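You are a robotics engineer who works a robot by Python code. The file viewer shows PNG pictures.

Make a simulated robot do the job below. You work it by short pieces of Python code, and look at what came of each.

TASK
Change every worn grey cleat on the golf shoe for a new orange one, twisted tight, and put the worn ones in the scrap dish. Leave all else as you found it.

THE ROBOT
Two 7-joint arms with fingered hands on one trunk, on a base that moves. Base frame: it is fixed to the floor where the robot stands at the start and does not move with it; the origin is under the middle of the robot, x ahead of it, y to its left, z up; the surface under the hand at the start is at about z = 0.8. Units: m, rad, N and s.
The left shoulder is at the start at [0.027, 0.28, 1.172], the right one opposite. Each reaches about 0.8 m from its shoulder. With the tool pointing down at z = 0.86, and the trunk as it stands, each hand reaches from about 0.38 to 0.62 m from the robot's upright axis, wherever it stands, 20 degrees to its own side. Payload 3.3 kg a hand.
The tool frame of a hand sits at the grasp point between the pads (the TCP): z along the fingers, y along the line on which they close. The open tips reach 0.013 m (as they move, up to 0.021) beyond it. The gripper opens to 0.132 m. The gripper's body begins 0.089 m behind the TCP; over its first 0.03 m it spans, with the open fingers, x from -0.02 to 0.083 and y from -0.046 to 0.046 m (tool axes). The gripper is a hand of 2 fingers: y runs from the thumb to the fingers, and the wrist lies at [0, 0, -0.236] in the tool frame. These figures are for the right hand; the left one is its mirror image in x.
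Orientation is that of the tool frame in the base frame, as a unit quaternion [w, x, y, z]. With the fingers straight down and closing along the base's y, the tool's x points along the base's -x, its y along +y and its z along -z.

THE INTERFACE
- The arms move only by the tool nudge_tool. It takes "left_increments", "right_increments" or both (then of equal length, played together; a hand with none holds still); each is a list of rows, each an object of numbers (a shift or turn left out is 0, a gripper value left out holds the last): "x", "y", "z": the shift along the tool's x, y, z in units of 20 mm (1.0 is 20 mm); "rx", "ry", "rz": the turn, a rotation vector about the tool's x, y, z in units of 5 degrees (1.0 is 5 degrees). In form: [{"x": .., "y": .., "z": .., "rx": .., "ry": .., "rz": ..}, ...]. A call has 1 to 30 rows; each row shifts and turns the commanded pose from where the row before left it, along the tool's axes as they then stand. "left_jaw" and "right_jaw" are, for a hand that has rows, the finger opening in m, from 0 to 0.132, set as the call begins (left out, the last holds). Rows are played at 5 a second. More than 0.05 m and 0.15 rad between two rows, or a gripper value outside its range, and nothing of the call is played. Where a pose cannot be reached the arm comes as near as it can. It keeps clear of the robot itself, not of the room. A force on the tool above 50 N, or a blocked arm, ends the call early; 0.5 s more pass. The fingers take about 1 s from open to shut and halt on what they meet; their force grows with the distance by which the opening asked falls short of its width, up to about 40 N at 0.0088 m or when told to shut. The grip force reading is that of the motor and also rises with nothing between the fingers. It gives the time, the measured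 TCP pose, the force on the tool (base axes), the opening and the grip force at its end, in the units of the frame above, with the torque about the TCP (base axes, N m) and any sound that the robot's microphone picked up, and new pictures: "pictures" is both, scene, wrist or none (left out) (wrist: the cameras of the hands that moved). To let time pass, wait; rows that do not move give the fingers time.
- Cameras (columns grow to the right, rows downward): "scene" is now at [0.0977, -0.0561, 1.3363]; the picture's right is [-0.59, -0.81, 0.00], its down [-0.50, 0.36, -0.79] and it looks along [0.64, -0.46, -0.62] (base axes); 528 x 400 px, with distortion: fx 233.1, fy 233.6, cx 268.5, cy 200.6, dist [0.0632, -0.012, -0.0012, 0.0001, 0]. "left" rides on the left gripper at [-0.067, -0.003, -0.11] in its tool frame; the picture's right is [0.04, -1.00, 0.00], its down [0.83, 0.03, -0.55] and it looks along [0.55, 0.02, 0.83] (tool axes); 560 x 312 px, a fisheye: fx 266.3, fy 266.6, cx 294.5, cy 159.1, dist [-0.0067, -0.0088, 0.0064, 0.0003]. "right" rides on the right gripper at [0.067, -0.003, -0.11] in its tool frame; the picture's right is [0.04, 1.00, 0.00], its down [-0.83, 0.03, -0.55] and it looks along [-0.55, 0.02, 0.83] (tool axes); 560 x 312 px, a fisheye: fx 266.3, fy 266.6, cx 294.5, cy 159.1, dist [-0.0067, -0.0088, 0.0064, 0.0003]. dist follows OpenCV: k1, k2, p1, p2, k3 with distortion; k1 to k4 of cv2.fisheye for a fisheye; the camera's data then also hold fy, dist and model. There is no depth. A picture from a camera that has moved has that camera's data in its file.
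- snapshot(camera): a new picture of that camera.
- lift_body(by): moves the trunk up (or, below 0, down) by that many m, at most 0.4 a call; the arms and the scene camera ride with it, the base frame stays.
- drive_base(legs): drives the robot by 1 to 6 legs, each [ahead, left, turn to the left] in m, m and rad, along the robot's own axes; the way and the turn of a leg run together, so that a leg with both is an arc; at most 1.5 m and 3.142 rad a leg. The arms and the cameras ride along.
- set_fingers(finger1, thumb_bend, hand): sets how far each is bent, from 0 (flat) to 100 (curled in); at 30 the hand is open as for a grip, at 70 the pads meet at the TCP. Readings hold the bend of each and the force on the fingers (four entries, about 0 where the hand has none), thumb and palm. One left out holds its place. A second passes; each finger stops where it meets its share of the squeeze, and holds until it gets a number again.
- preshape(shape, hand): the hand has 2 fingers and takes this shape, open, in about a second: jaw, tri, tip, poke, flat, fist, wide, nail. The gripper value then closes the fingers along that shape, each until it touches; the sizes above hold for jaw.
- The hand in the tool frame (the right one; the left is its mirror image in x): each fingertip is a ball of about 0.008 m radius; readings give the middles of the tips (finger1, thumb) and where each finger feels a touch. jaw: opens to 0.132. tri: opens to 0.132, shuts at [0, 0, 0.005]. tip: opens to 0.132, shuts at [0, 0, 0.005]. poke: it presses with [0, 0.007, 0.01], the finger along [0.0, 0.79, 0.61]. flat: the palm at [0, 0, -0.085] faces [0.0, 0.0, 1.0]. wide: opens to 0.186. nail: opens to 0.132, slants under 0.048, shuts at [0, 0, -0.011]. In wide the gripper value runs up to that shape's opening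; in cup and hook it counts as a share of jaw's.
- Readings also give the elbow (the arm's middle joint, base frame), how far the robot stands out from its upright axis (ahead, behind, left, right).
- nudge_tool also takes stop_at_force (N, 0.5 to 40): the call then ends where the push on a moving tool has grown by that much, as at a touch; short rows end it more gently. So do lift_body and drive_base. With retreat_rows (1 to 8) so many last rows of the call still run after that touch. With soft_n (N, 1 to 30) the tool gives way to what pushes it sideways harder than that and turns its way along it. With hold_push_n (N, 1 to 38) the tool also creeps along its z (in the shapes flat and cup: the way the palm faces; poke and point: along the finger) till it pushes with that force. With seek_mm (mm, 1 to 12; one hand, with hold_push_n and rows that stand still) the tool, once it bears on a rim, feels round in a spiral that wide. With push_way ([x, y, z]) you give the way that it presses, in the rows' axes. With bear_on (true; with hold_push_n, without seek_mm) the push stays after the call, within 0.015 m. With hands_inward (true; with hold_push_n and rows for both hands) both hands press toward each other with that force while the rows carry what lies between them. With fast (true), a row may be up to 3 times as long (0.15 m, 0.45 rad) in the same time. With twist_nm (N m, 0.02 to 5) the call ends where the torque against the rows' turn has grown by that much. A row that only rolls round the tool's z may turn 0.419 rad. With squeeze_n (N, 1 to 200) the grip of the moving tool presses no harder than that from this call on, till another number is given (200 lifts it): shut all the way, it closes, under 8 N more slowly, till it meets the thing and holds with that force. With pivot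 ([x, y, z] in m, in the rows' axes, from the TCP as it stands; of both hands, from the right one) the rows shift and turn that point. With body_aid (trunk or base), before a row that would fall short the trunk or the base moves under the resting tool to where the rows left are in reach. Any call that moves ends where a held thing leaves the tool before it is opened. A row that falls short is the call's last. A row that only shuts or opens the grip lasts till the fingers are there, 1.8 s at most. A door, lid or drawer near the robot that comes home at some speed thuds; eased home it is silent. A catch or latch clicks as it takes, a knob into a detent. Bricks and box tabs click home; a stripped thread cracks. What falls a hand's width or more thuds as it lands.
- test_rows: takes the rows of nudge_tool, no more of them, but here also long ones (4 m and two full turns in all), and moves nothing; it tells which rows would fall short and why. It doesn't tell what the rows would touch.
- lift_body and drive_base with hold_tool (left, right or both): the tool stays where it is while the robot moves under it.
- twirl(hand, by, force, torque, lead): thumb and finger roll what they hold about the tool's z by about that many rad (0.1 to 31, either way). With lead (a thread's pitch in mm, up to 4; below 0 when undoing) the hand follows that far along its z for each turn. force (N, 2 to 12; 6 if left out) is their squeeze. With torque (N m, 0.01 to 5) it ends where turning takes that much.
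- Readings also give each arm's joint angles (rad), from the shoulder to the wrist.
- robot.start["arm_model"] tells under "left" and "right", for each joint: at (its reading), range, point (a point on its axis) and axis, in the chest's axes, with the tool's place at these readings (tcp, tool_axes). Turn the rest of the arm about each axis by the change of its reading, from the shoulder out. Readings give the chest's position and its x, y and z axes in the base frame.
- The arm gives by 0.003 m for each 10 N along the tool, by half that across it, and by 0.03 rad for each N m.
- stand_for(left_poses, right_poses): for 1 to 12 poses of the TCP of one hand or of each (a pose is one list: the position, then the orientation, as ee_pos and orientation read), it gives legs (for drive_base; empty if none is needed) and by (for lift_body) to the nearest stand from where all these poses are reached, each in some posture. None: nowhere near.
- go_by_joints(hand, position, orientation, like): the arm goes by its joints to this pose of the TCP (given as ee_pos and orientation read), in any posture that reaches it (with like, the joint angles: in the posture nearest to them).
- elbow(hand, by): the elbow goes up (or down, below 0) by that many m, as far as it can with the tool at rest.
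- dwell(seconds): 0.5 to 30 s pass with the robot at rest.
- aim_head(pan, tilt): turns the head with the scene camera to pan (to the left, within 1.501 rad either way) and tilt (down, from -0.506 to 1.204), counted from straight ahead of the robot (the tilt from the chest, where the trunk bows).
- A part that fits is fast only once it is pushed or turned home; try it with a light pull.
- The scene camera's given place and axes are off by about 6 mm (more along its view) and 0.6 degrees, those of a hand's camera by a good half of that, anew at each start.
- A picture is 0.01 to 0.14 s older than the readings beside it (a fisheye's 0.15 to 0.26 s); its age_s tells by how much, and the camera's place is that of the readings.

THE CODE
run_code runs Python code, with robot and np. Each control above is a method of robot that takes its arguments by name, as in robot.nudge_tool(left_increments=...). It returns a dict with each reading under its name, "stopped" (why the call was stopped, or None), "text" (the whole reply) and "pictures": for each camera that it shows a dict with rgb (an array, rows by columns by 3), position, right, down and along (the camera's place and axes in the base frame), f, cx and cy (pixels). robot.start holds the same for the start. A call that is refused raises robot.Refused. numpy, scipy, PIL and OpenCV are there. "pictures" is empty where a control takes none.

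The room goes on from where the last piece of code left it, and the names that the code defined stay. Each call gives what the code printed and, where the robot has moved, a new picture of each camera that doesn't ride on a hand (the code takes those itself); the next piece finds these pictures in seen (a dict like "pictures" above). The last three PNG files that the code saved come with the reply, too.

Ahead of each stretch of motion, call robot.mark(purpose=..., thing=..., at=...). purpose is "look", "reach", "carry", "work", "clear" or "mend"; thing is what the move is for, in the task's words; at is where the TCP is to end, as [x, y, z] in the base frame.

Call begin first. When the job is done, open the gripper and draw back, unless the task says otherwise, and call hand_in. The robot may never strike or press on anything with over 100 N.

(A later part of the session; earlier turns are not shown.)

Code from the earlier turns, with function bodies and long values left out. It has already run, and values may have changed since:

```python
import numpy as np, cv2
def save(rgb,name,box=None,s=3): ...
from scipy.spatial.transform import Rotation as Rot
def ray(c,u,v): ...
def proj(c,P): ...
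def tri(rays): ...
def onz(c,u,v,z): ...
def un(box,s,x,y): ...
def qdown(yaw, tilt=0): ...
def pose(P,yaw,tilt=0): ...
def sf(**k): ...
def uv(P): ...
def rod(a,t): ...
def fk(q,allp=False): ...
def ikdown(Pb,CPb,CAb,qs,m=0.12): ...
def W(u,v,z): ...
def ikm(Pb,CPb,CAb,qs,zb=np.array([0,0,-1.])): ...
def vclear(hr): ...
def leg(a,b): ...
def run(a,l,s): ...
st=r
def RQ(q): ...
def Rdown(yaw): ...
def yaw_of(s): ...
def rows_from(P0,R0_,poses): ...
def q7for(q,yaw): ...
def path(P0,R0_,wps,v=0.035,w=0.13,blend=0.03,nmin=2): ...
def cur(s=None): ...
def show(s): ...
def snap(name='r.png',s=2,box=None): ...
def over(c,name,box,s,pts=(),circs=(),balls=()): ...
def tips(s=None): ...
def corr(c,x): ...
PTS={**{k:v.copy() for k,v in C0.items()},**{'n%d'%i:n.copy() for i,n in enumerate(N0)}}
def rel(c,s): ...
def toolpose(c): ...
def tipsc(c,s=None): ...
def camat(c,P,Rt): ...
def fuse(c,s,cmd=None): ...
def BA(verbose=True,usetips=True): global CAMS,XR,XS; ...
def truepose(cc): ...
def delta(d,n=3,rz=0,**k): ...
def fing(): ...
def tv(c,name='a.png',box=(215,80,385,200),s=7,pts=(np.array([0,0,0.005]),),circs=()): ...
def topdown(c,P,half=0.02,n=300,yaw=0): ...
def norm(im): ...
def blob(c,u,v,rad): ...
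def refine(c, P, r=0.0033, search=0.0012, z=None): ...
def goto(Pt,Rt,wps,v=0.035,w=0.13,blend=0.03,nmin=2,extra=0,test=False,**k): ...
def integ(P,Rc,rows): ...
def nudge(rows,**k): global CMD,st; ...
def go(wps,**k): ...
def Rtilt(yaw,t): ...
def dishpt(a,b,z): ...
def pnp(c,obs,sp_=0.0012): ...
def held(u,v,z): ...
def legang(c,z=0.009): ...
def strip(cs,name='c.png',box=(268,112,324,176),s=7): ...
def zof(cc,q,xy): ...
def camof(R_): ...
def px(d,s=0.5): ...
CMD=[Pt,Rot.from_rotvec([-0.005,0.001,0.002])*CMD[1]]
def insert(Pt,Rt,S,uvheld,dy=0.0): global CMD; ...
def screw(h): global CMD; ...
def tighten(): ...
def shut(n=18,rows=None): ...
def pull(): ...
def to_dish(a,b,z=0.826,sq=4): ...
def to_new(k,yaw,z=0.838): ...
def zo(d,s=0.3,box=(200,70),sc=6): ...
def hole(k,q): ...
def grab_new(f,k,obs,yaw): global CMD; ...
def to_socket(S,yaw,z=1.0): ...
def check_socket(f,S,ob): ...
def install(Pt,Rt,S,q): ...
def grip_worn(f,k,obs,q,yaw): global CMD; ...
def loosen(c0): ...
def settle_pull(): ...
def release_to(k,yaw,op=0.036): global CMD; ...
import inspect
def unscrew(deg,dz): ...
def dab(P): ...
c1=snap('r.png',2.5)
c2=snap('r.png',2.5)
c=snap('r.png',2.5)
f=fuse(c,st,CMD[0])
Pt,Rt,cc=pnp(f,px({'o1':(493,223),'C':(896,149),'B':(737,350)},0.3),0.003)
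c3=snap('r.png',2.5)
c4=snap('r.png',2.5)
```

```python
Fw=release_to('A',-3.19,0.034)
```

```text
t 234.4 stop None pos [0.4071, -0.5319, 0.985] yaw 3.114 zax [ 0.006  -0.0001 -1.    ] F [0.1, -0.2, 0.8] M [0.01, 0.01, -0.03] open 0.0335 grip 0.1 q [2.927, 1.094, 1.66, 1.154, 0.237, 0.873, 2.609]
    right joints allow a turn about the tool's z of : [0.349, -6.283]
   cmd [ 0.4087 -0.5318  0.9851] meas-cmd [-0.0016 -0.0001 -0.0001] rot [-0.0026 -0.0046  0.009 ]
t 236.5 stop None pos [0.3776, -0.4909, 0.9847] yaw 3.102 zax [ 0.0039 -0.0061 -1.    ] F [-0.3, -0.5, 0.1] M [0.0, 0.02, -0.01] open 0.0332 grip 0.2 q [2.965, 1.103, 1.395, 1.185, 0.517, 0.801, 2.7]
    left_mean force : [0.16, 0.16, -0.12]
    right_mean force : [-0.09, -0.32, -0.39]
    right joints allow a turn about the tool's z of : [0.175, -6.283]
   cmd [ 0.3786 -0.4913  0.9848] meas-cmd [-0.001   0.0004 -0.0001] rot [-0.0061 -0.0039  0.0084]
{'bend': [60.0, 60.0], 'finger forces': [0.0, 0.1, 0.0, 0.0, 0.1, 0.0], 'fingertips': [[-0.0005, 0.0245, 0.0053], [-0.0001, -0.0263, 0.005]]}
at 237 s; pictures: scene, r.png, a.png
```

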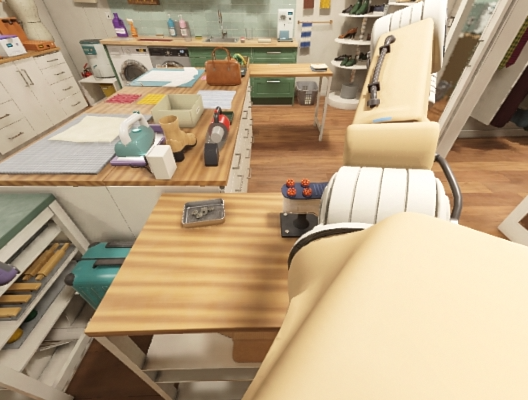

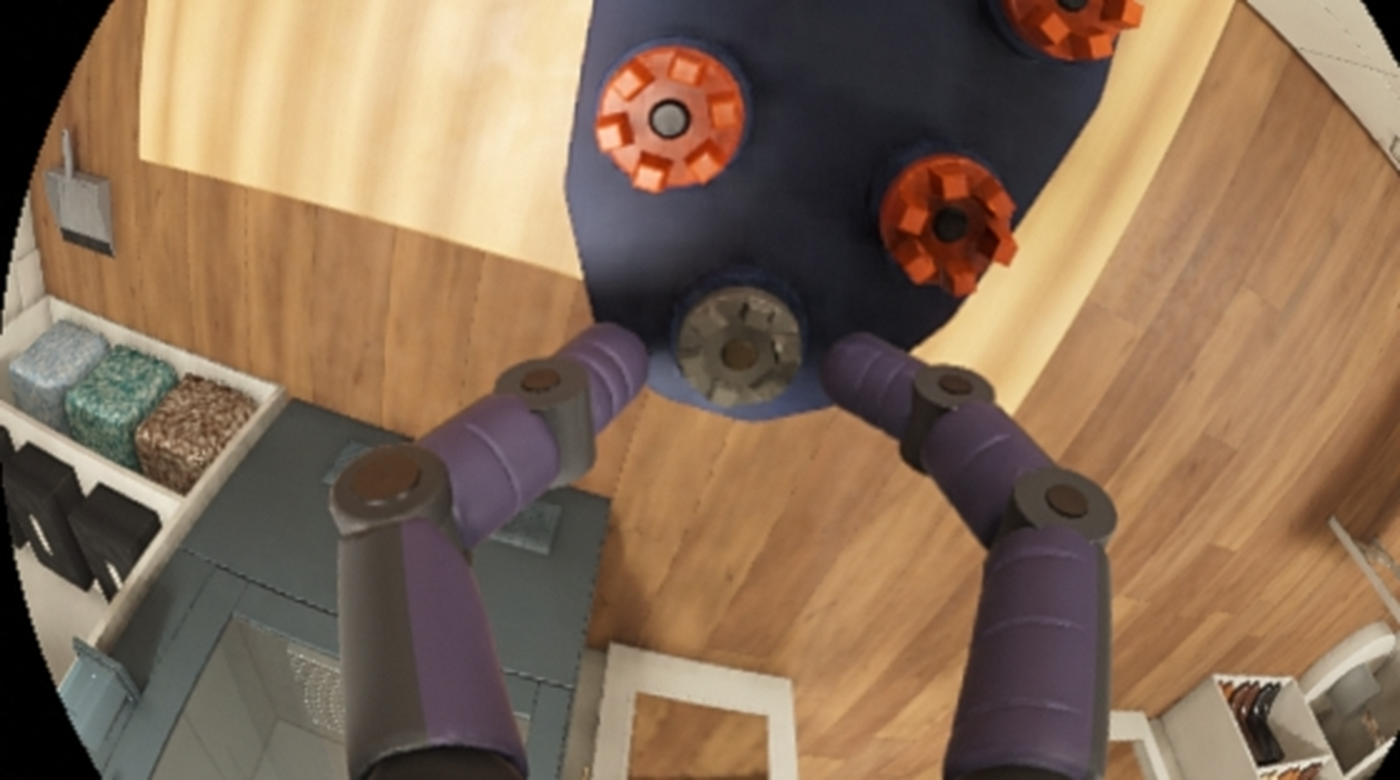

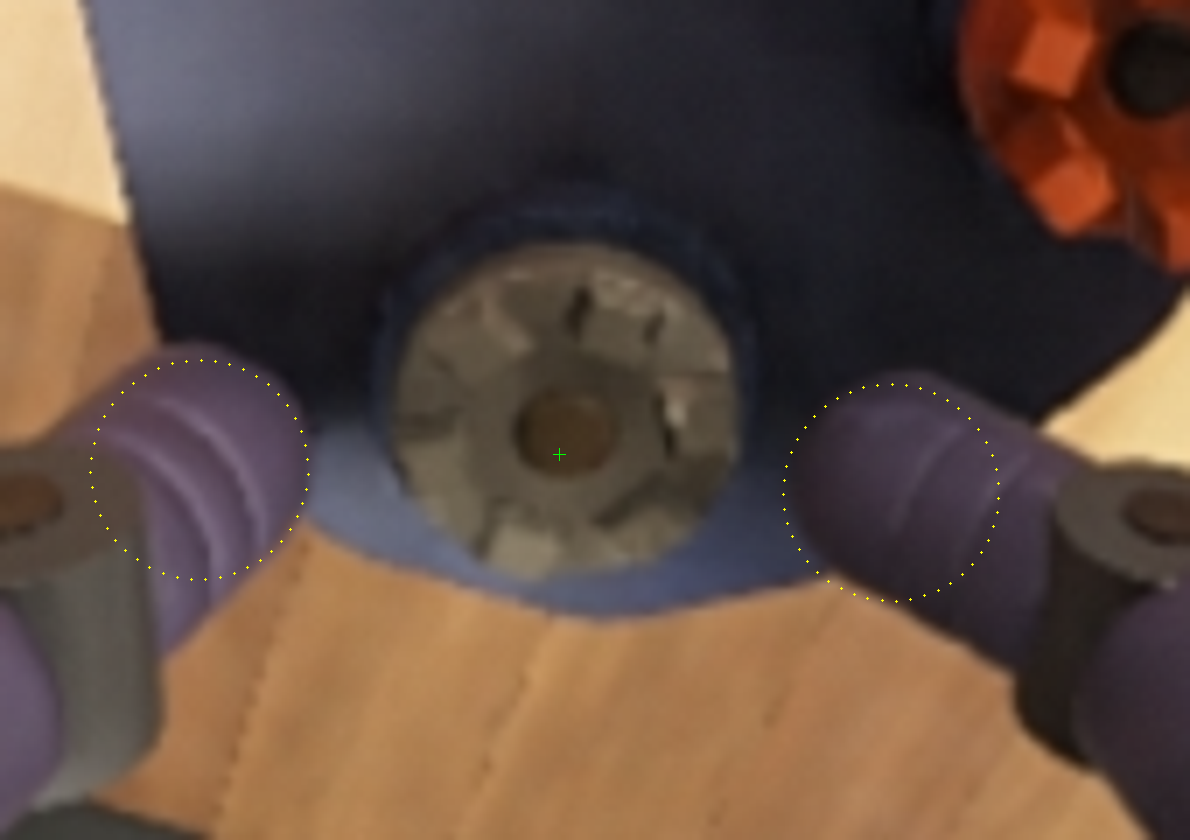

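```python
k='A';yaw=-3.39
Pt,Rt,cc=pnp(Fw,px({'o1':(669,118),'B':(950,224)},0.45)+[(PTS[k],np.array(un((215,80),7,566,432)),0.2)],0.002);print(Pt,Pt-CMD[0],Rt.apply([0,0,1]))
CMD=[Pt,Rot.concatenate([Rt,cur()[1]]).mean()]
g=np.r_[PTS[k][:2],PTS[k][2]+0.0061]
robot.mark(purpose='work',thing='worn grey cleat',at=[float(x) for x in g])
go([(g,Rdown(yaw))],nmin=2)
shut(18)
c0=snap('r.png',2.5);tv(c0,'b.png',pts=[np.array([0,0,0.0061])])
if st['right_grip_force']>15: loosen(c0)
```

```text
pnp res [-1.1 -0.8 -2.3 -1.2  1.6  1. ]
[ 0.3766 -0.4906  0.9852] [-0.002   0.0007  0.0004] [ 0.0031 -0.0043 -1.    ]
t 237.5 stop None pos [0.3787, -0.4919, 0.9831] yaw 2.889 zax [-0.0015  0.0042 -1.    ] F [0.7, 1.0, -0.3] M [0.02, 0.02, -0.01] open 0.0332 grip 0.0 q [2.971, 1.098, 1.426, 1.201, 0.452, 0.805, 2.878]
    right joints allow a turn about the tool's z of : [0.0, -6.283]
   cmd [ 0.3786 -0.4913  0.9833] meas-cmd [ 0.0001 -0.0006 -0.0002] rot [ 0.0042  0.0015 -0.0043]
t 239.1 stop None pos [0.3788, -0.492, 0.9828] yaw 2.891 zax [-0.0032  0.0065 -1.    ] F [0.8, 2.5, 0.7] M [0.01, 0.01, 0.05] open 0.0202 grip 17.8 q [2.969, 1.101, 1.429, 1.194, 0.45, 0.808, 2.876]
    left_mean force : [0.04, -0.08, -0.25]
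    right_mean force : [0.03, 1.31, 0.46]
    right_touch : [[-0.0013, 0.0132, 0.0065], [0.0004, -0.0128, 0.0056]]
    right joints allow a turn about the tool's z of : [0.0, -6.283]
   cmd [ 0.3786 -0.4913  0.9833] meas-cmd [ 0.0002 -0.0007 -0.0005] rot [ 0.0065  0.0032 -0.0023]
{'bend': [65.0, 64.0], 'finger forces': [14.9, 0.0, 0.0, 0.0, 17.6, 0.0], 'fingertips': [[0.0, 0.0177, 0.0054], [0.0004, -0.0179, 0.0049]], 'touch': [[-0.0013, 0.0132, 0.0065], [0.0004, -0.0128, 0.0056]]}
t 240.9 stop None pos [0.3785, -0.4916, 0.9834] yaw -3.025 zax [-0.0001  0.002  -1.    ] F [0.2, 2.7, 6.4] M [0.02, -0.01, -0.14] open 0.0205 grip 26.6 q [2.909, 1.121, 1.401, 1.162, 0.579, 0.792, 2.597]
    right_touch : [[0.0004, 0.0128, 0.0061], [-0.0004, -0.0121, 0.0062]]
    right joints allow a turn about the tool's z of : [0.349, -6.283]
   cmd [ 0.3786 -0.4913  0.9817] meas-cmd [-0.0001 -0.0003  0.0017] rot [ 0.002   0.0001 -0.0107]
{'bend': [65.0, 64.0], 'finger forces': [22.3, 0.1, 0.1, 0.0, 25.8, 0.0], 'fingertips': [[0.0, 0.0177, 0.0054], [0.0004, -0.0161, 0.0045]], 'touch': [[0.0004, 0.0128, 0.0061], [-0.0004, -0.0121, 0.0062]]}
at 241 s; pictures: scene, b.png, r.png, c.png
```

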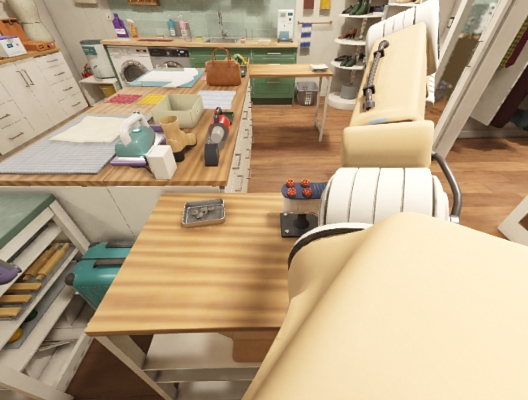

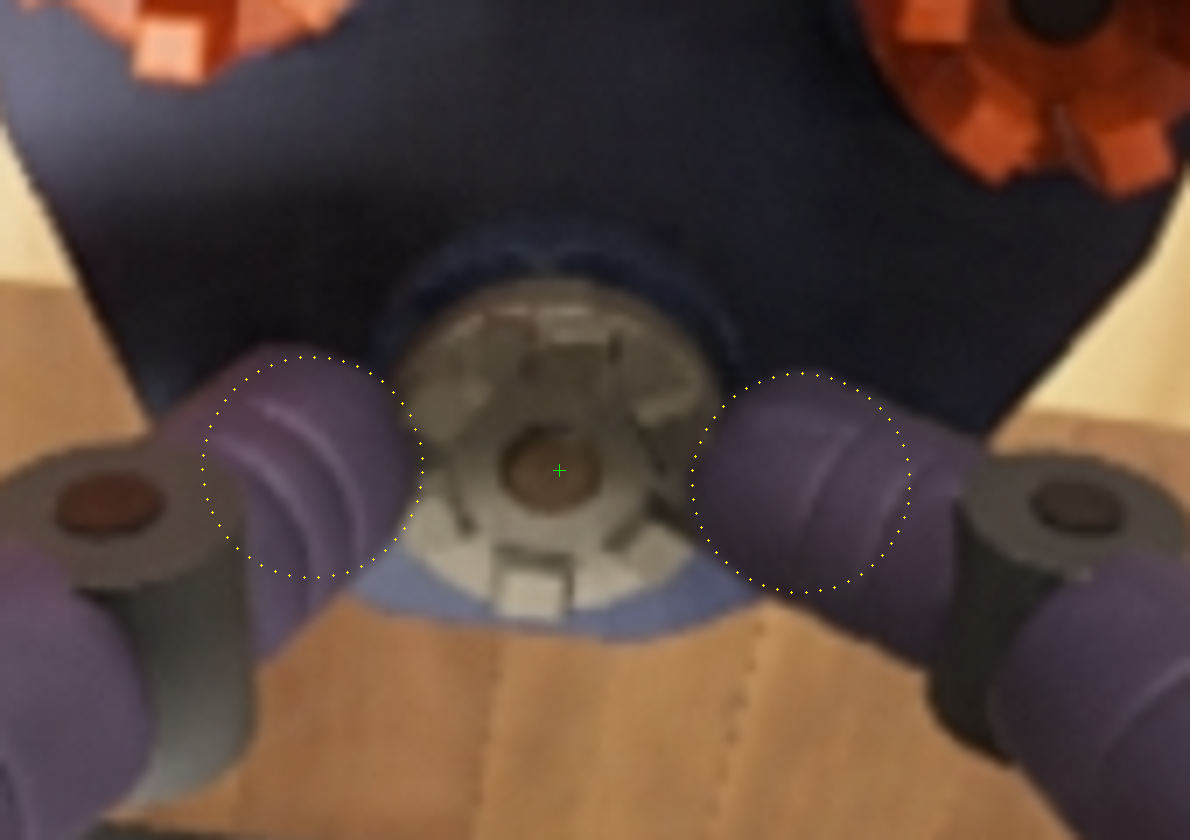

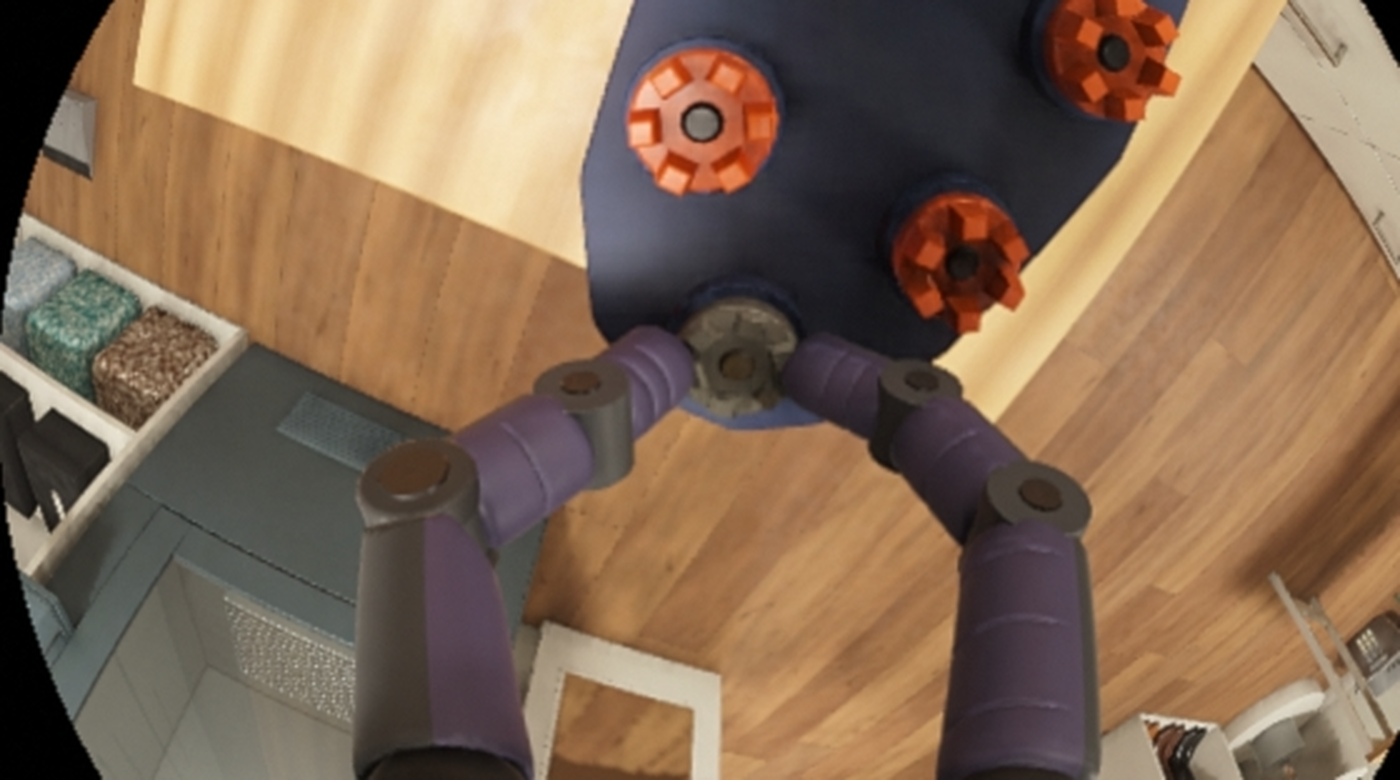

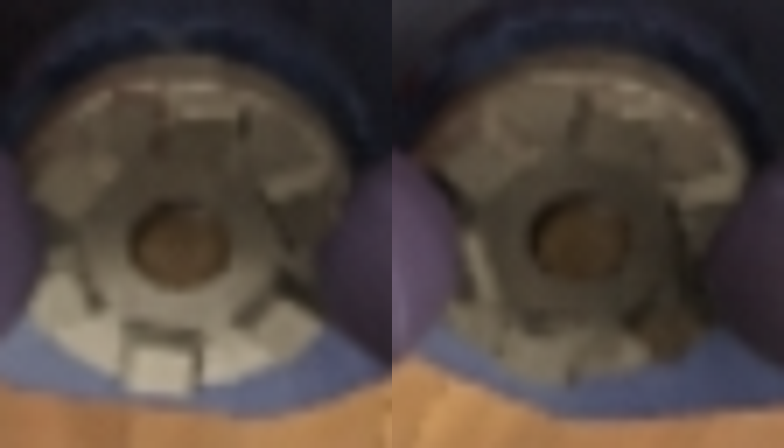

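```python
nudge([{'rz':-1.0}]*2,squeeze_n=24,twist_nm=0.3)
c1=snap('r.png',2.5)
mz=st['right_torque'][2] if 'right_torque' in st else [v for k_,v in st.items() if 'right' in k_ and 'torque' in k_][0][2]
print(mz)
if abs(mz)<0.16: unscrew(270,0.0014)
else: strip([c0,c1])
```

```text
t 241.6 stop None pos [0.3785, -0.4917, 0.9836] yaw -2.847 zax [-0.0068  0.0051 -1.    ] F [-0.5, 1.9, 6.5] M [0.0, -0.03, -0.01] open 0.0209 grip 25.1 q [2.822, 1.138, 1.393, 1.138, 0.7, 0.763, 2.505]
    right_touch : [[0.0004, 0.0134, 0.0058], [0.0007, -0.0115, 0.0053]]
    right joints allow a turn about the tool's z of : [0.524, -6.109]
   cmd [ 0.3786 -0.4913  0.9817] meas-cmd [-0.0001 -0.0004  0.0019] rot [ 0.005   0.0068 -0.0063]
Traceback (most recent call last):
  File "code100", line 3, in <module>
    mz=st['right_torque'][2] if 'right_torque' in st else [v for k_,v in st.items() if 'right' in k_ and 'torque' in k_][0][2]
                                                          ~~~~~~~~~~~~~~~~~~~~~~~~~~~~~~~~~~~~~~~~~~~~~~~~~~~~~~~~~~~~~~^^^
IndexError: list index out of range
at 242 s; pictures: scene, r.png
```

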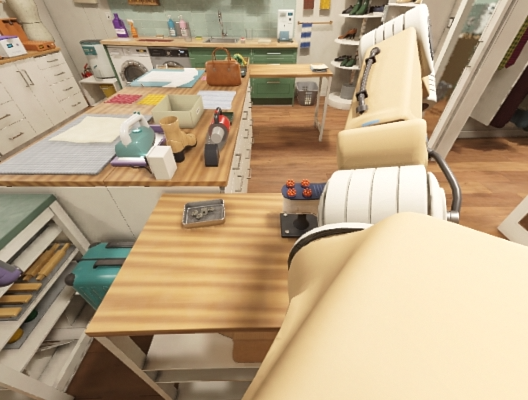

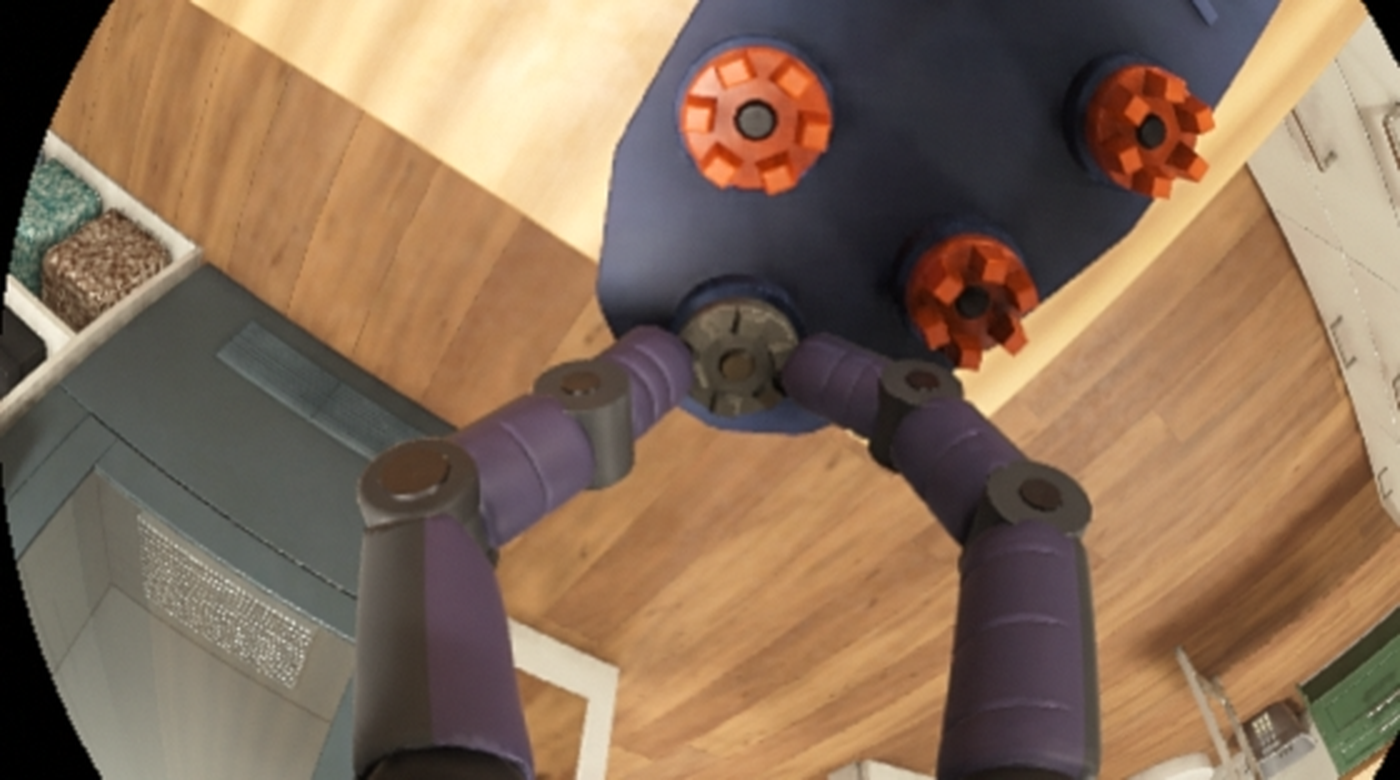

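```python
unscrew(295,0.0014)
```

```text
t 245.9 stop None pos [0.3797, -0.4919, 0.9834] yaw 2.301 zax [-0.0057  0.0069 -1.    ] F [1.1, 1.8, 4.7] M [0.01, -0.03, 0.01] open 0.0208 grip 5.9 q [2.48, 1.236, 1.307, 0.925, 1.218, 0.569, -2.251]
    right_touch : [[0.0002, 0.0129, 0.0055], [0.0, -0.0124, 0.0053]]
    right joints allow a turn about the tool's z of : [5.76, -0.873]
   cmd [ 0.3786 -0.4913  0.9831] meas-cmd [ 0.0011 -0.0006  0.0003] rot [ 0.0069  0.0057 -0.0074]
{'bend': [64.0, 64.0], 'finger forces': [6.1, 0.1, 0.0, 0.0, 8.3, 0.0], 'fingertips': [[0.0, 0.0184, 0.0046], [0.0005, -0.0185, 0.0054]], 'touch': [[0.0002, 0.0129, 0.0055], [0.0, -0.0124, 0.0053]]}
at 246 s; pictures: scene, r.png, b.png, c.png
```

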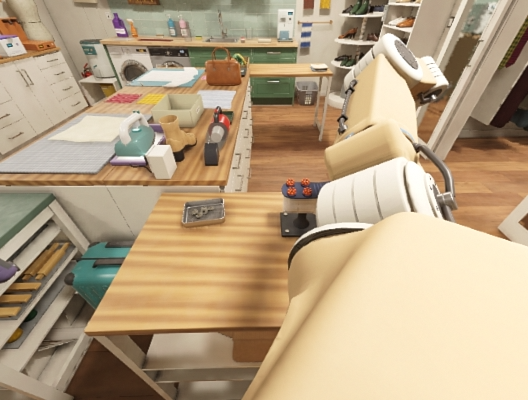

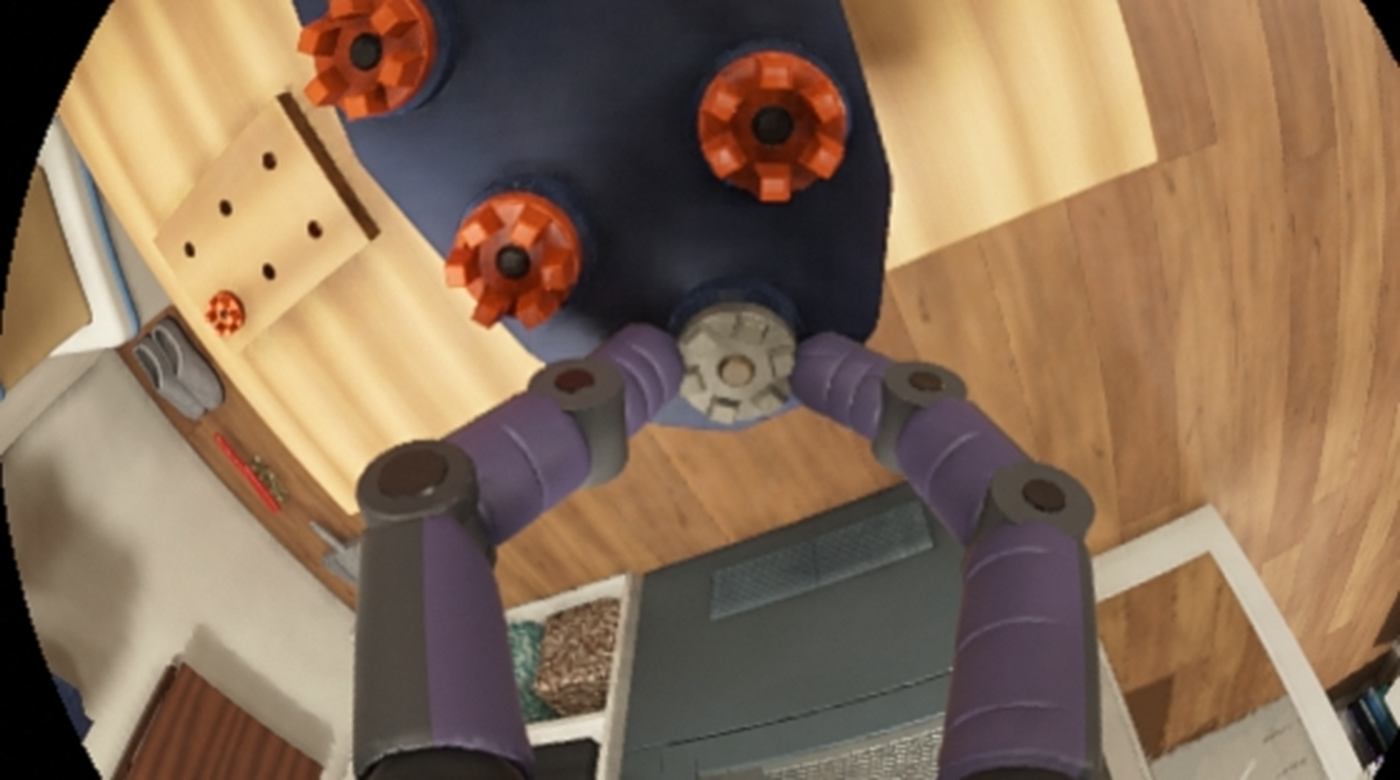

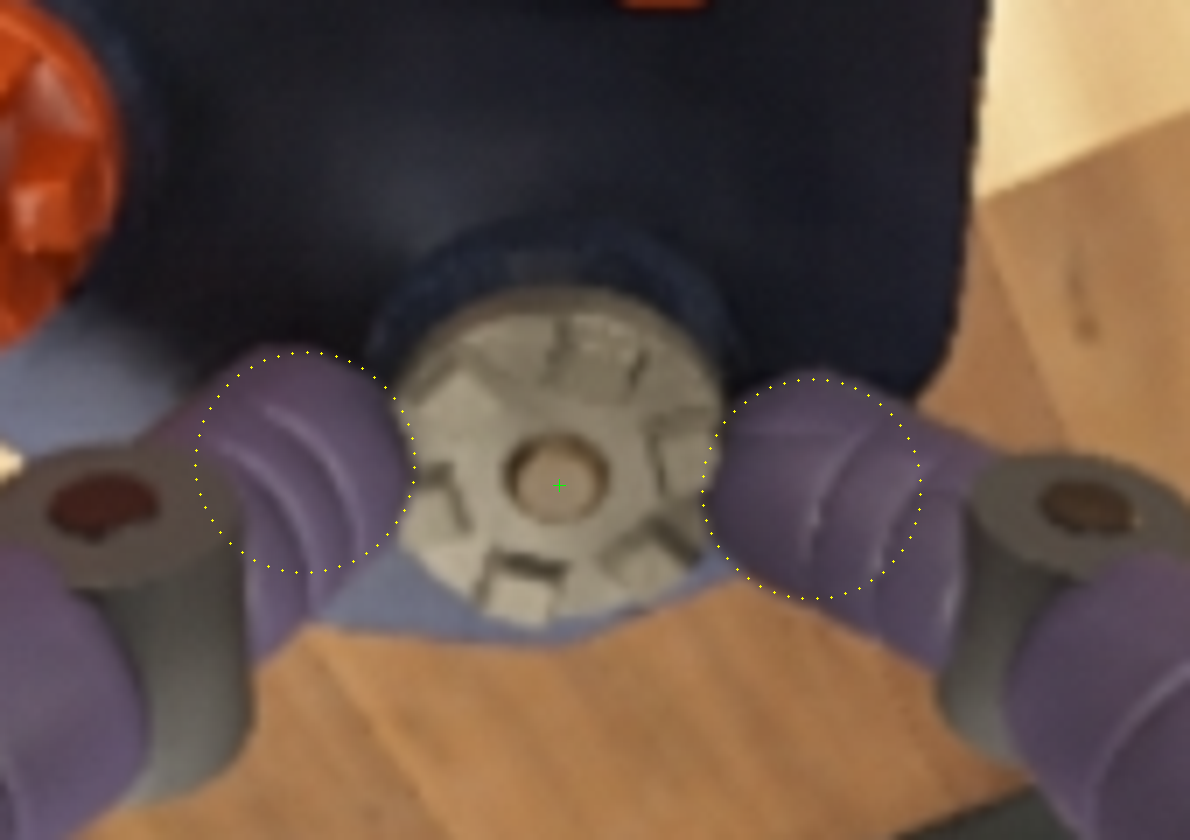

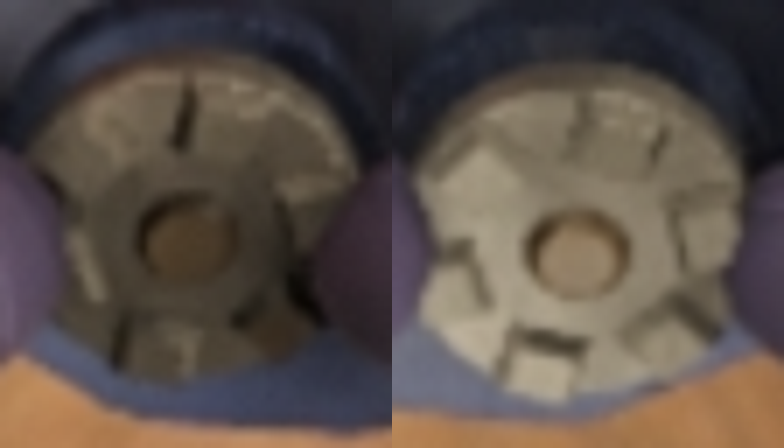

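```python
settle_pull()
```

```text
t 247.6 stop None pos [0.3789, -0.4916, 0.9818] yaw 2.301 zax [-0.0057  0.0069 -1.    ] F [-0.2, 0.0, -0.7] M [0.03, -0.02, 0.03] open 0.0259 grip 0.0 q [2.463, 1.234, 1.321, 0.935, 1.215, 0.56, -2.257]
    right joints allow a turn about the tool's z of : [5.76, -0.873]
   cmd [ 0.3786 -0.4913  0.9827] meas-cmd [ 0.0003 -0.0003 -0.0009] rot [ 0.0069  0.0057 -0.0074]
t 248.7 stop None pos [0.379, -0.4912, 0.9819] yaw 2.301 zax [-0.0057  0.0069 -1.    ] F [0.9, 0.7, 0.0] M [0.02, 0.0, 0.03] open 0.0213 grip 15.2 q [2.463, 1.234, 1.321, 0.937, 1.215, 0.56, -2.257]
    left_mean force : [0.11, -0.13, 0.12]
    right_mean force : [0.49, 0.25, 0.13]
    right_touch : [[-0.0002, 0.0128, 0.0052], [-0.0001, -0.0123, 0.0039]]
    right joints allow a turn about the tool's z of : [5.76, -0.873]
   cmd [ 0.3786 -0.4913  0.9827] meas-cmd [ 0.0004  0.0001 -0.0008] rot [ 0.0069  0.0057 -0.0074]
t 250.4 stop None pos [0.3805, -0.4917, 0.9944] yaw 2.301 zax [-0.0057  0.0069 -1.    ] F [-0.1, -0.2, 0.3] M [-0.01, -0.02, -0.04] open 0.0213 grip 14.9 q [2.505, 1.22, 1.269, 0.929, 1.244, 0.572, -2.241]
    right_touch : [[-0.0007, 0.0131, 0.0048], [0.0003, -0.0124, 0.0039]]
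    right joints allow a turn about the tool's z of : [5.76, -0.873]
   cmd [ 0.3786 -0.4913  0.9941] meas-cmd [ 0.0019 -0.0004  0.0003] rot [ 0.0069  0.0057 -0.0074]
{'bend': [64.0, 64.0], 'finger forces': [14.1, 0.1, 0.1, 0.1, 14.2, 0.0], 'fingertips': [[-0.0008, 0.0177, 0.0053], [0.0004, -0.0176, 0.0039]], 'touch': [[-0.0007, 0.0131, 0.0048], [0.0003, -0.0124, 0.0039]]}
at 250 s; pictures: scene, b.png, r.png, a.png
```

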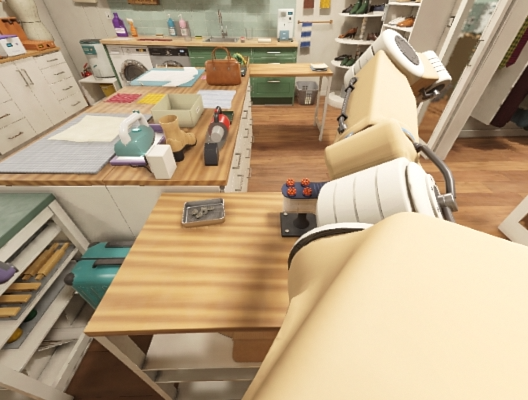

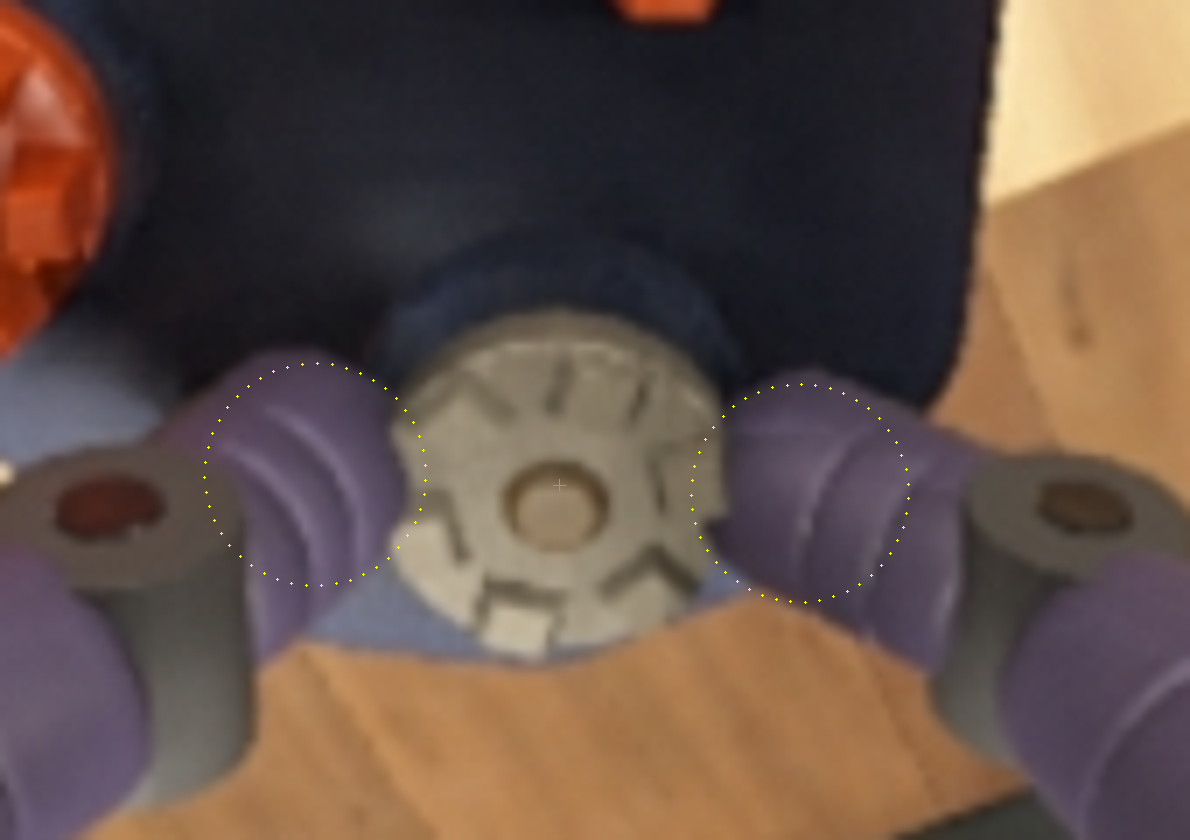

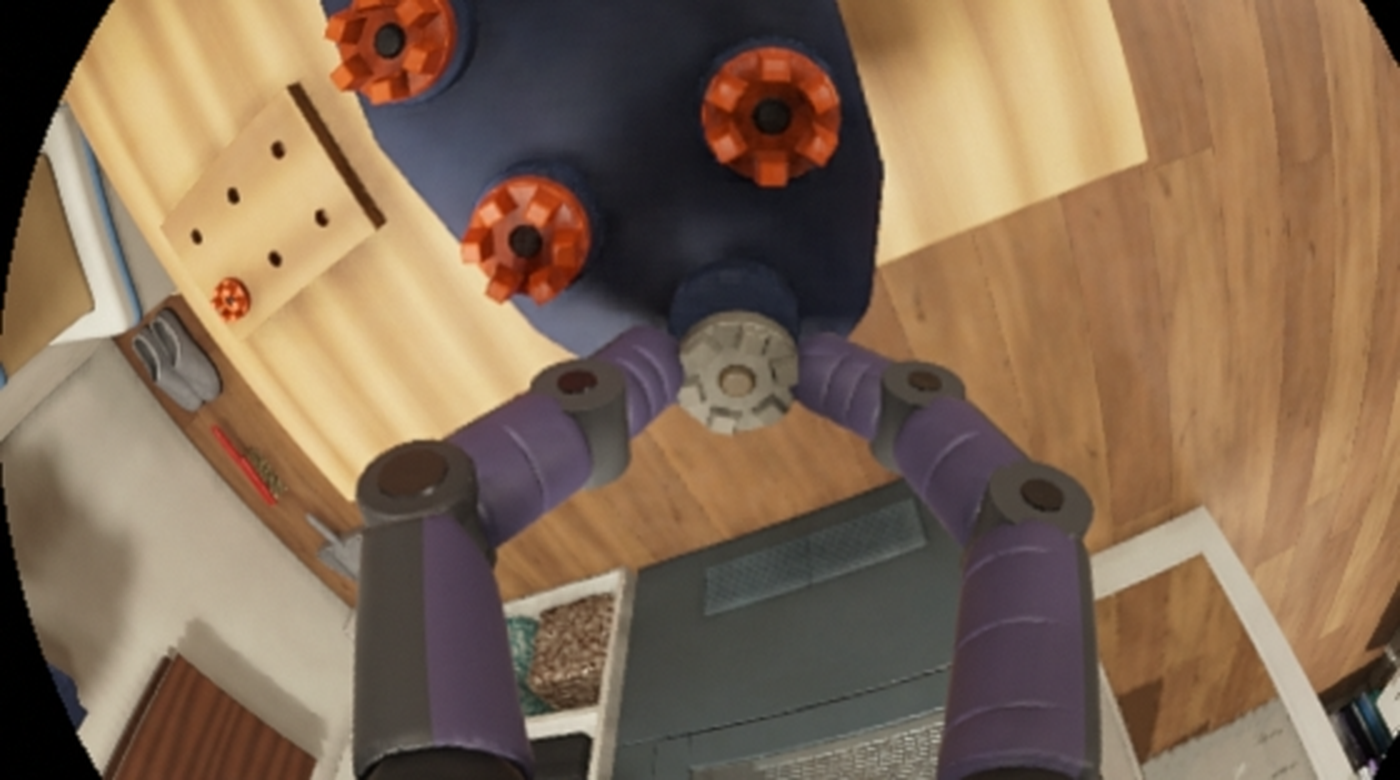

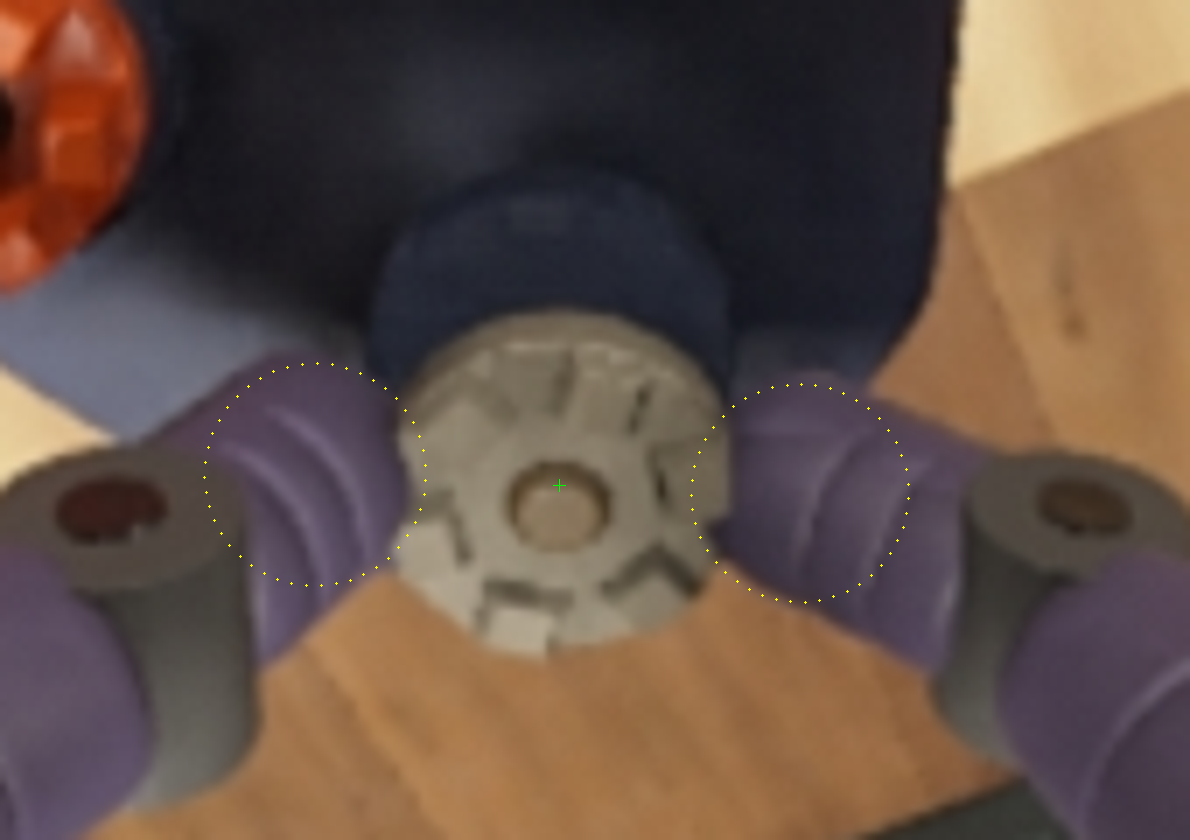

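```python
ok=to_dish(-0.030,0.018,z=0.831,sq=12);print(ok)
c=snap('d.png',2.5)
if ok: Fn=to_new('n2',1.8)
```

```text
t 254.7 stop None pos [0.8763, -0.7161, 0.8287] yaw 1.996 zax [ 0.2168 -0.4764 -0.8521] F [0.2, 0.2, 0.1] M [0.03, -0.04, 0.0] open 0.0192 grip 11.8 q [1.391, 0.225, 2.204, 0.96, 0.644, -0.283, -0.915]
    right_touch : [[0.0001, 0.0127, 0.005], [0.0, -0.0115, 0.0047]]
    right joints allow a turn about the tool's z of : [4.189, -6.283]
   cmd [ 0.875  -0.7121  0.831 ] meas-cmd [ 0.0013 -0.004  -0.0023] rot [-0.0003 -0.0015 -0.0041]
t 256.2 stop None pos [0.8759, -0.7162, 0.8292] yaw 1.994 zax [ 0.2156 -0.4784 -0.8513] F [0.1, 0.1, 0.3] M [-0.02, -0.02, -0.02] open 0.0357 grip 0.1 q [1.393, 0.225, 2.203, 0.962, 0.644, -0.283, -0.915]
    left_mean force : [-0.14, 0.16, 0.01]
    right_mean force : [0.03, -0.02, -0.05]
    right joints allow a turn about the tool's z of : [4.189, -6.283]
   cmd [ 0.875  -0.7121  0.831 ] meas-cmd [ 0.0009 -0.0041 -0.0018] rot [-0.0022 -0.0009 -0.0056]
True
t 261.7 stop None pos [0.5562, -0.2485, 0.8375] yaw 1.802 zax [-0.0003  0.0028 -1.    ] F [-0.1, 0.2, 0.4] M [-0.01, 0.05, -0.03] open 0.0357 grip 0.0 q [1.525, 1.175, 2.339, 2.288, 1.004, -0.466, -2.78]
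    left_mean force : [-0.03, -0.3, 0.24]
    right_mean force : [-0.18, 0.09, -0.01]
    right joints allow a turn about the tool's z of : [5.76, -0.175]
   cmd [ 0.5556 -0.2481  0.838 ] meas-cmd [ 0.0006 -0.0004 -0.0005] rot [0.0028 0.0003 0.0018]
at 262 s; pictures: scene, d.png, r.png, a.png
```

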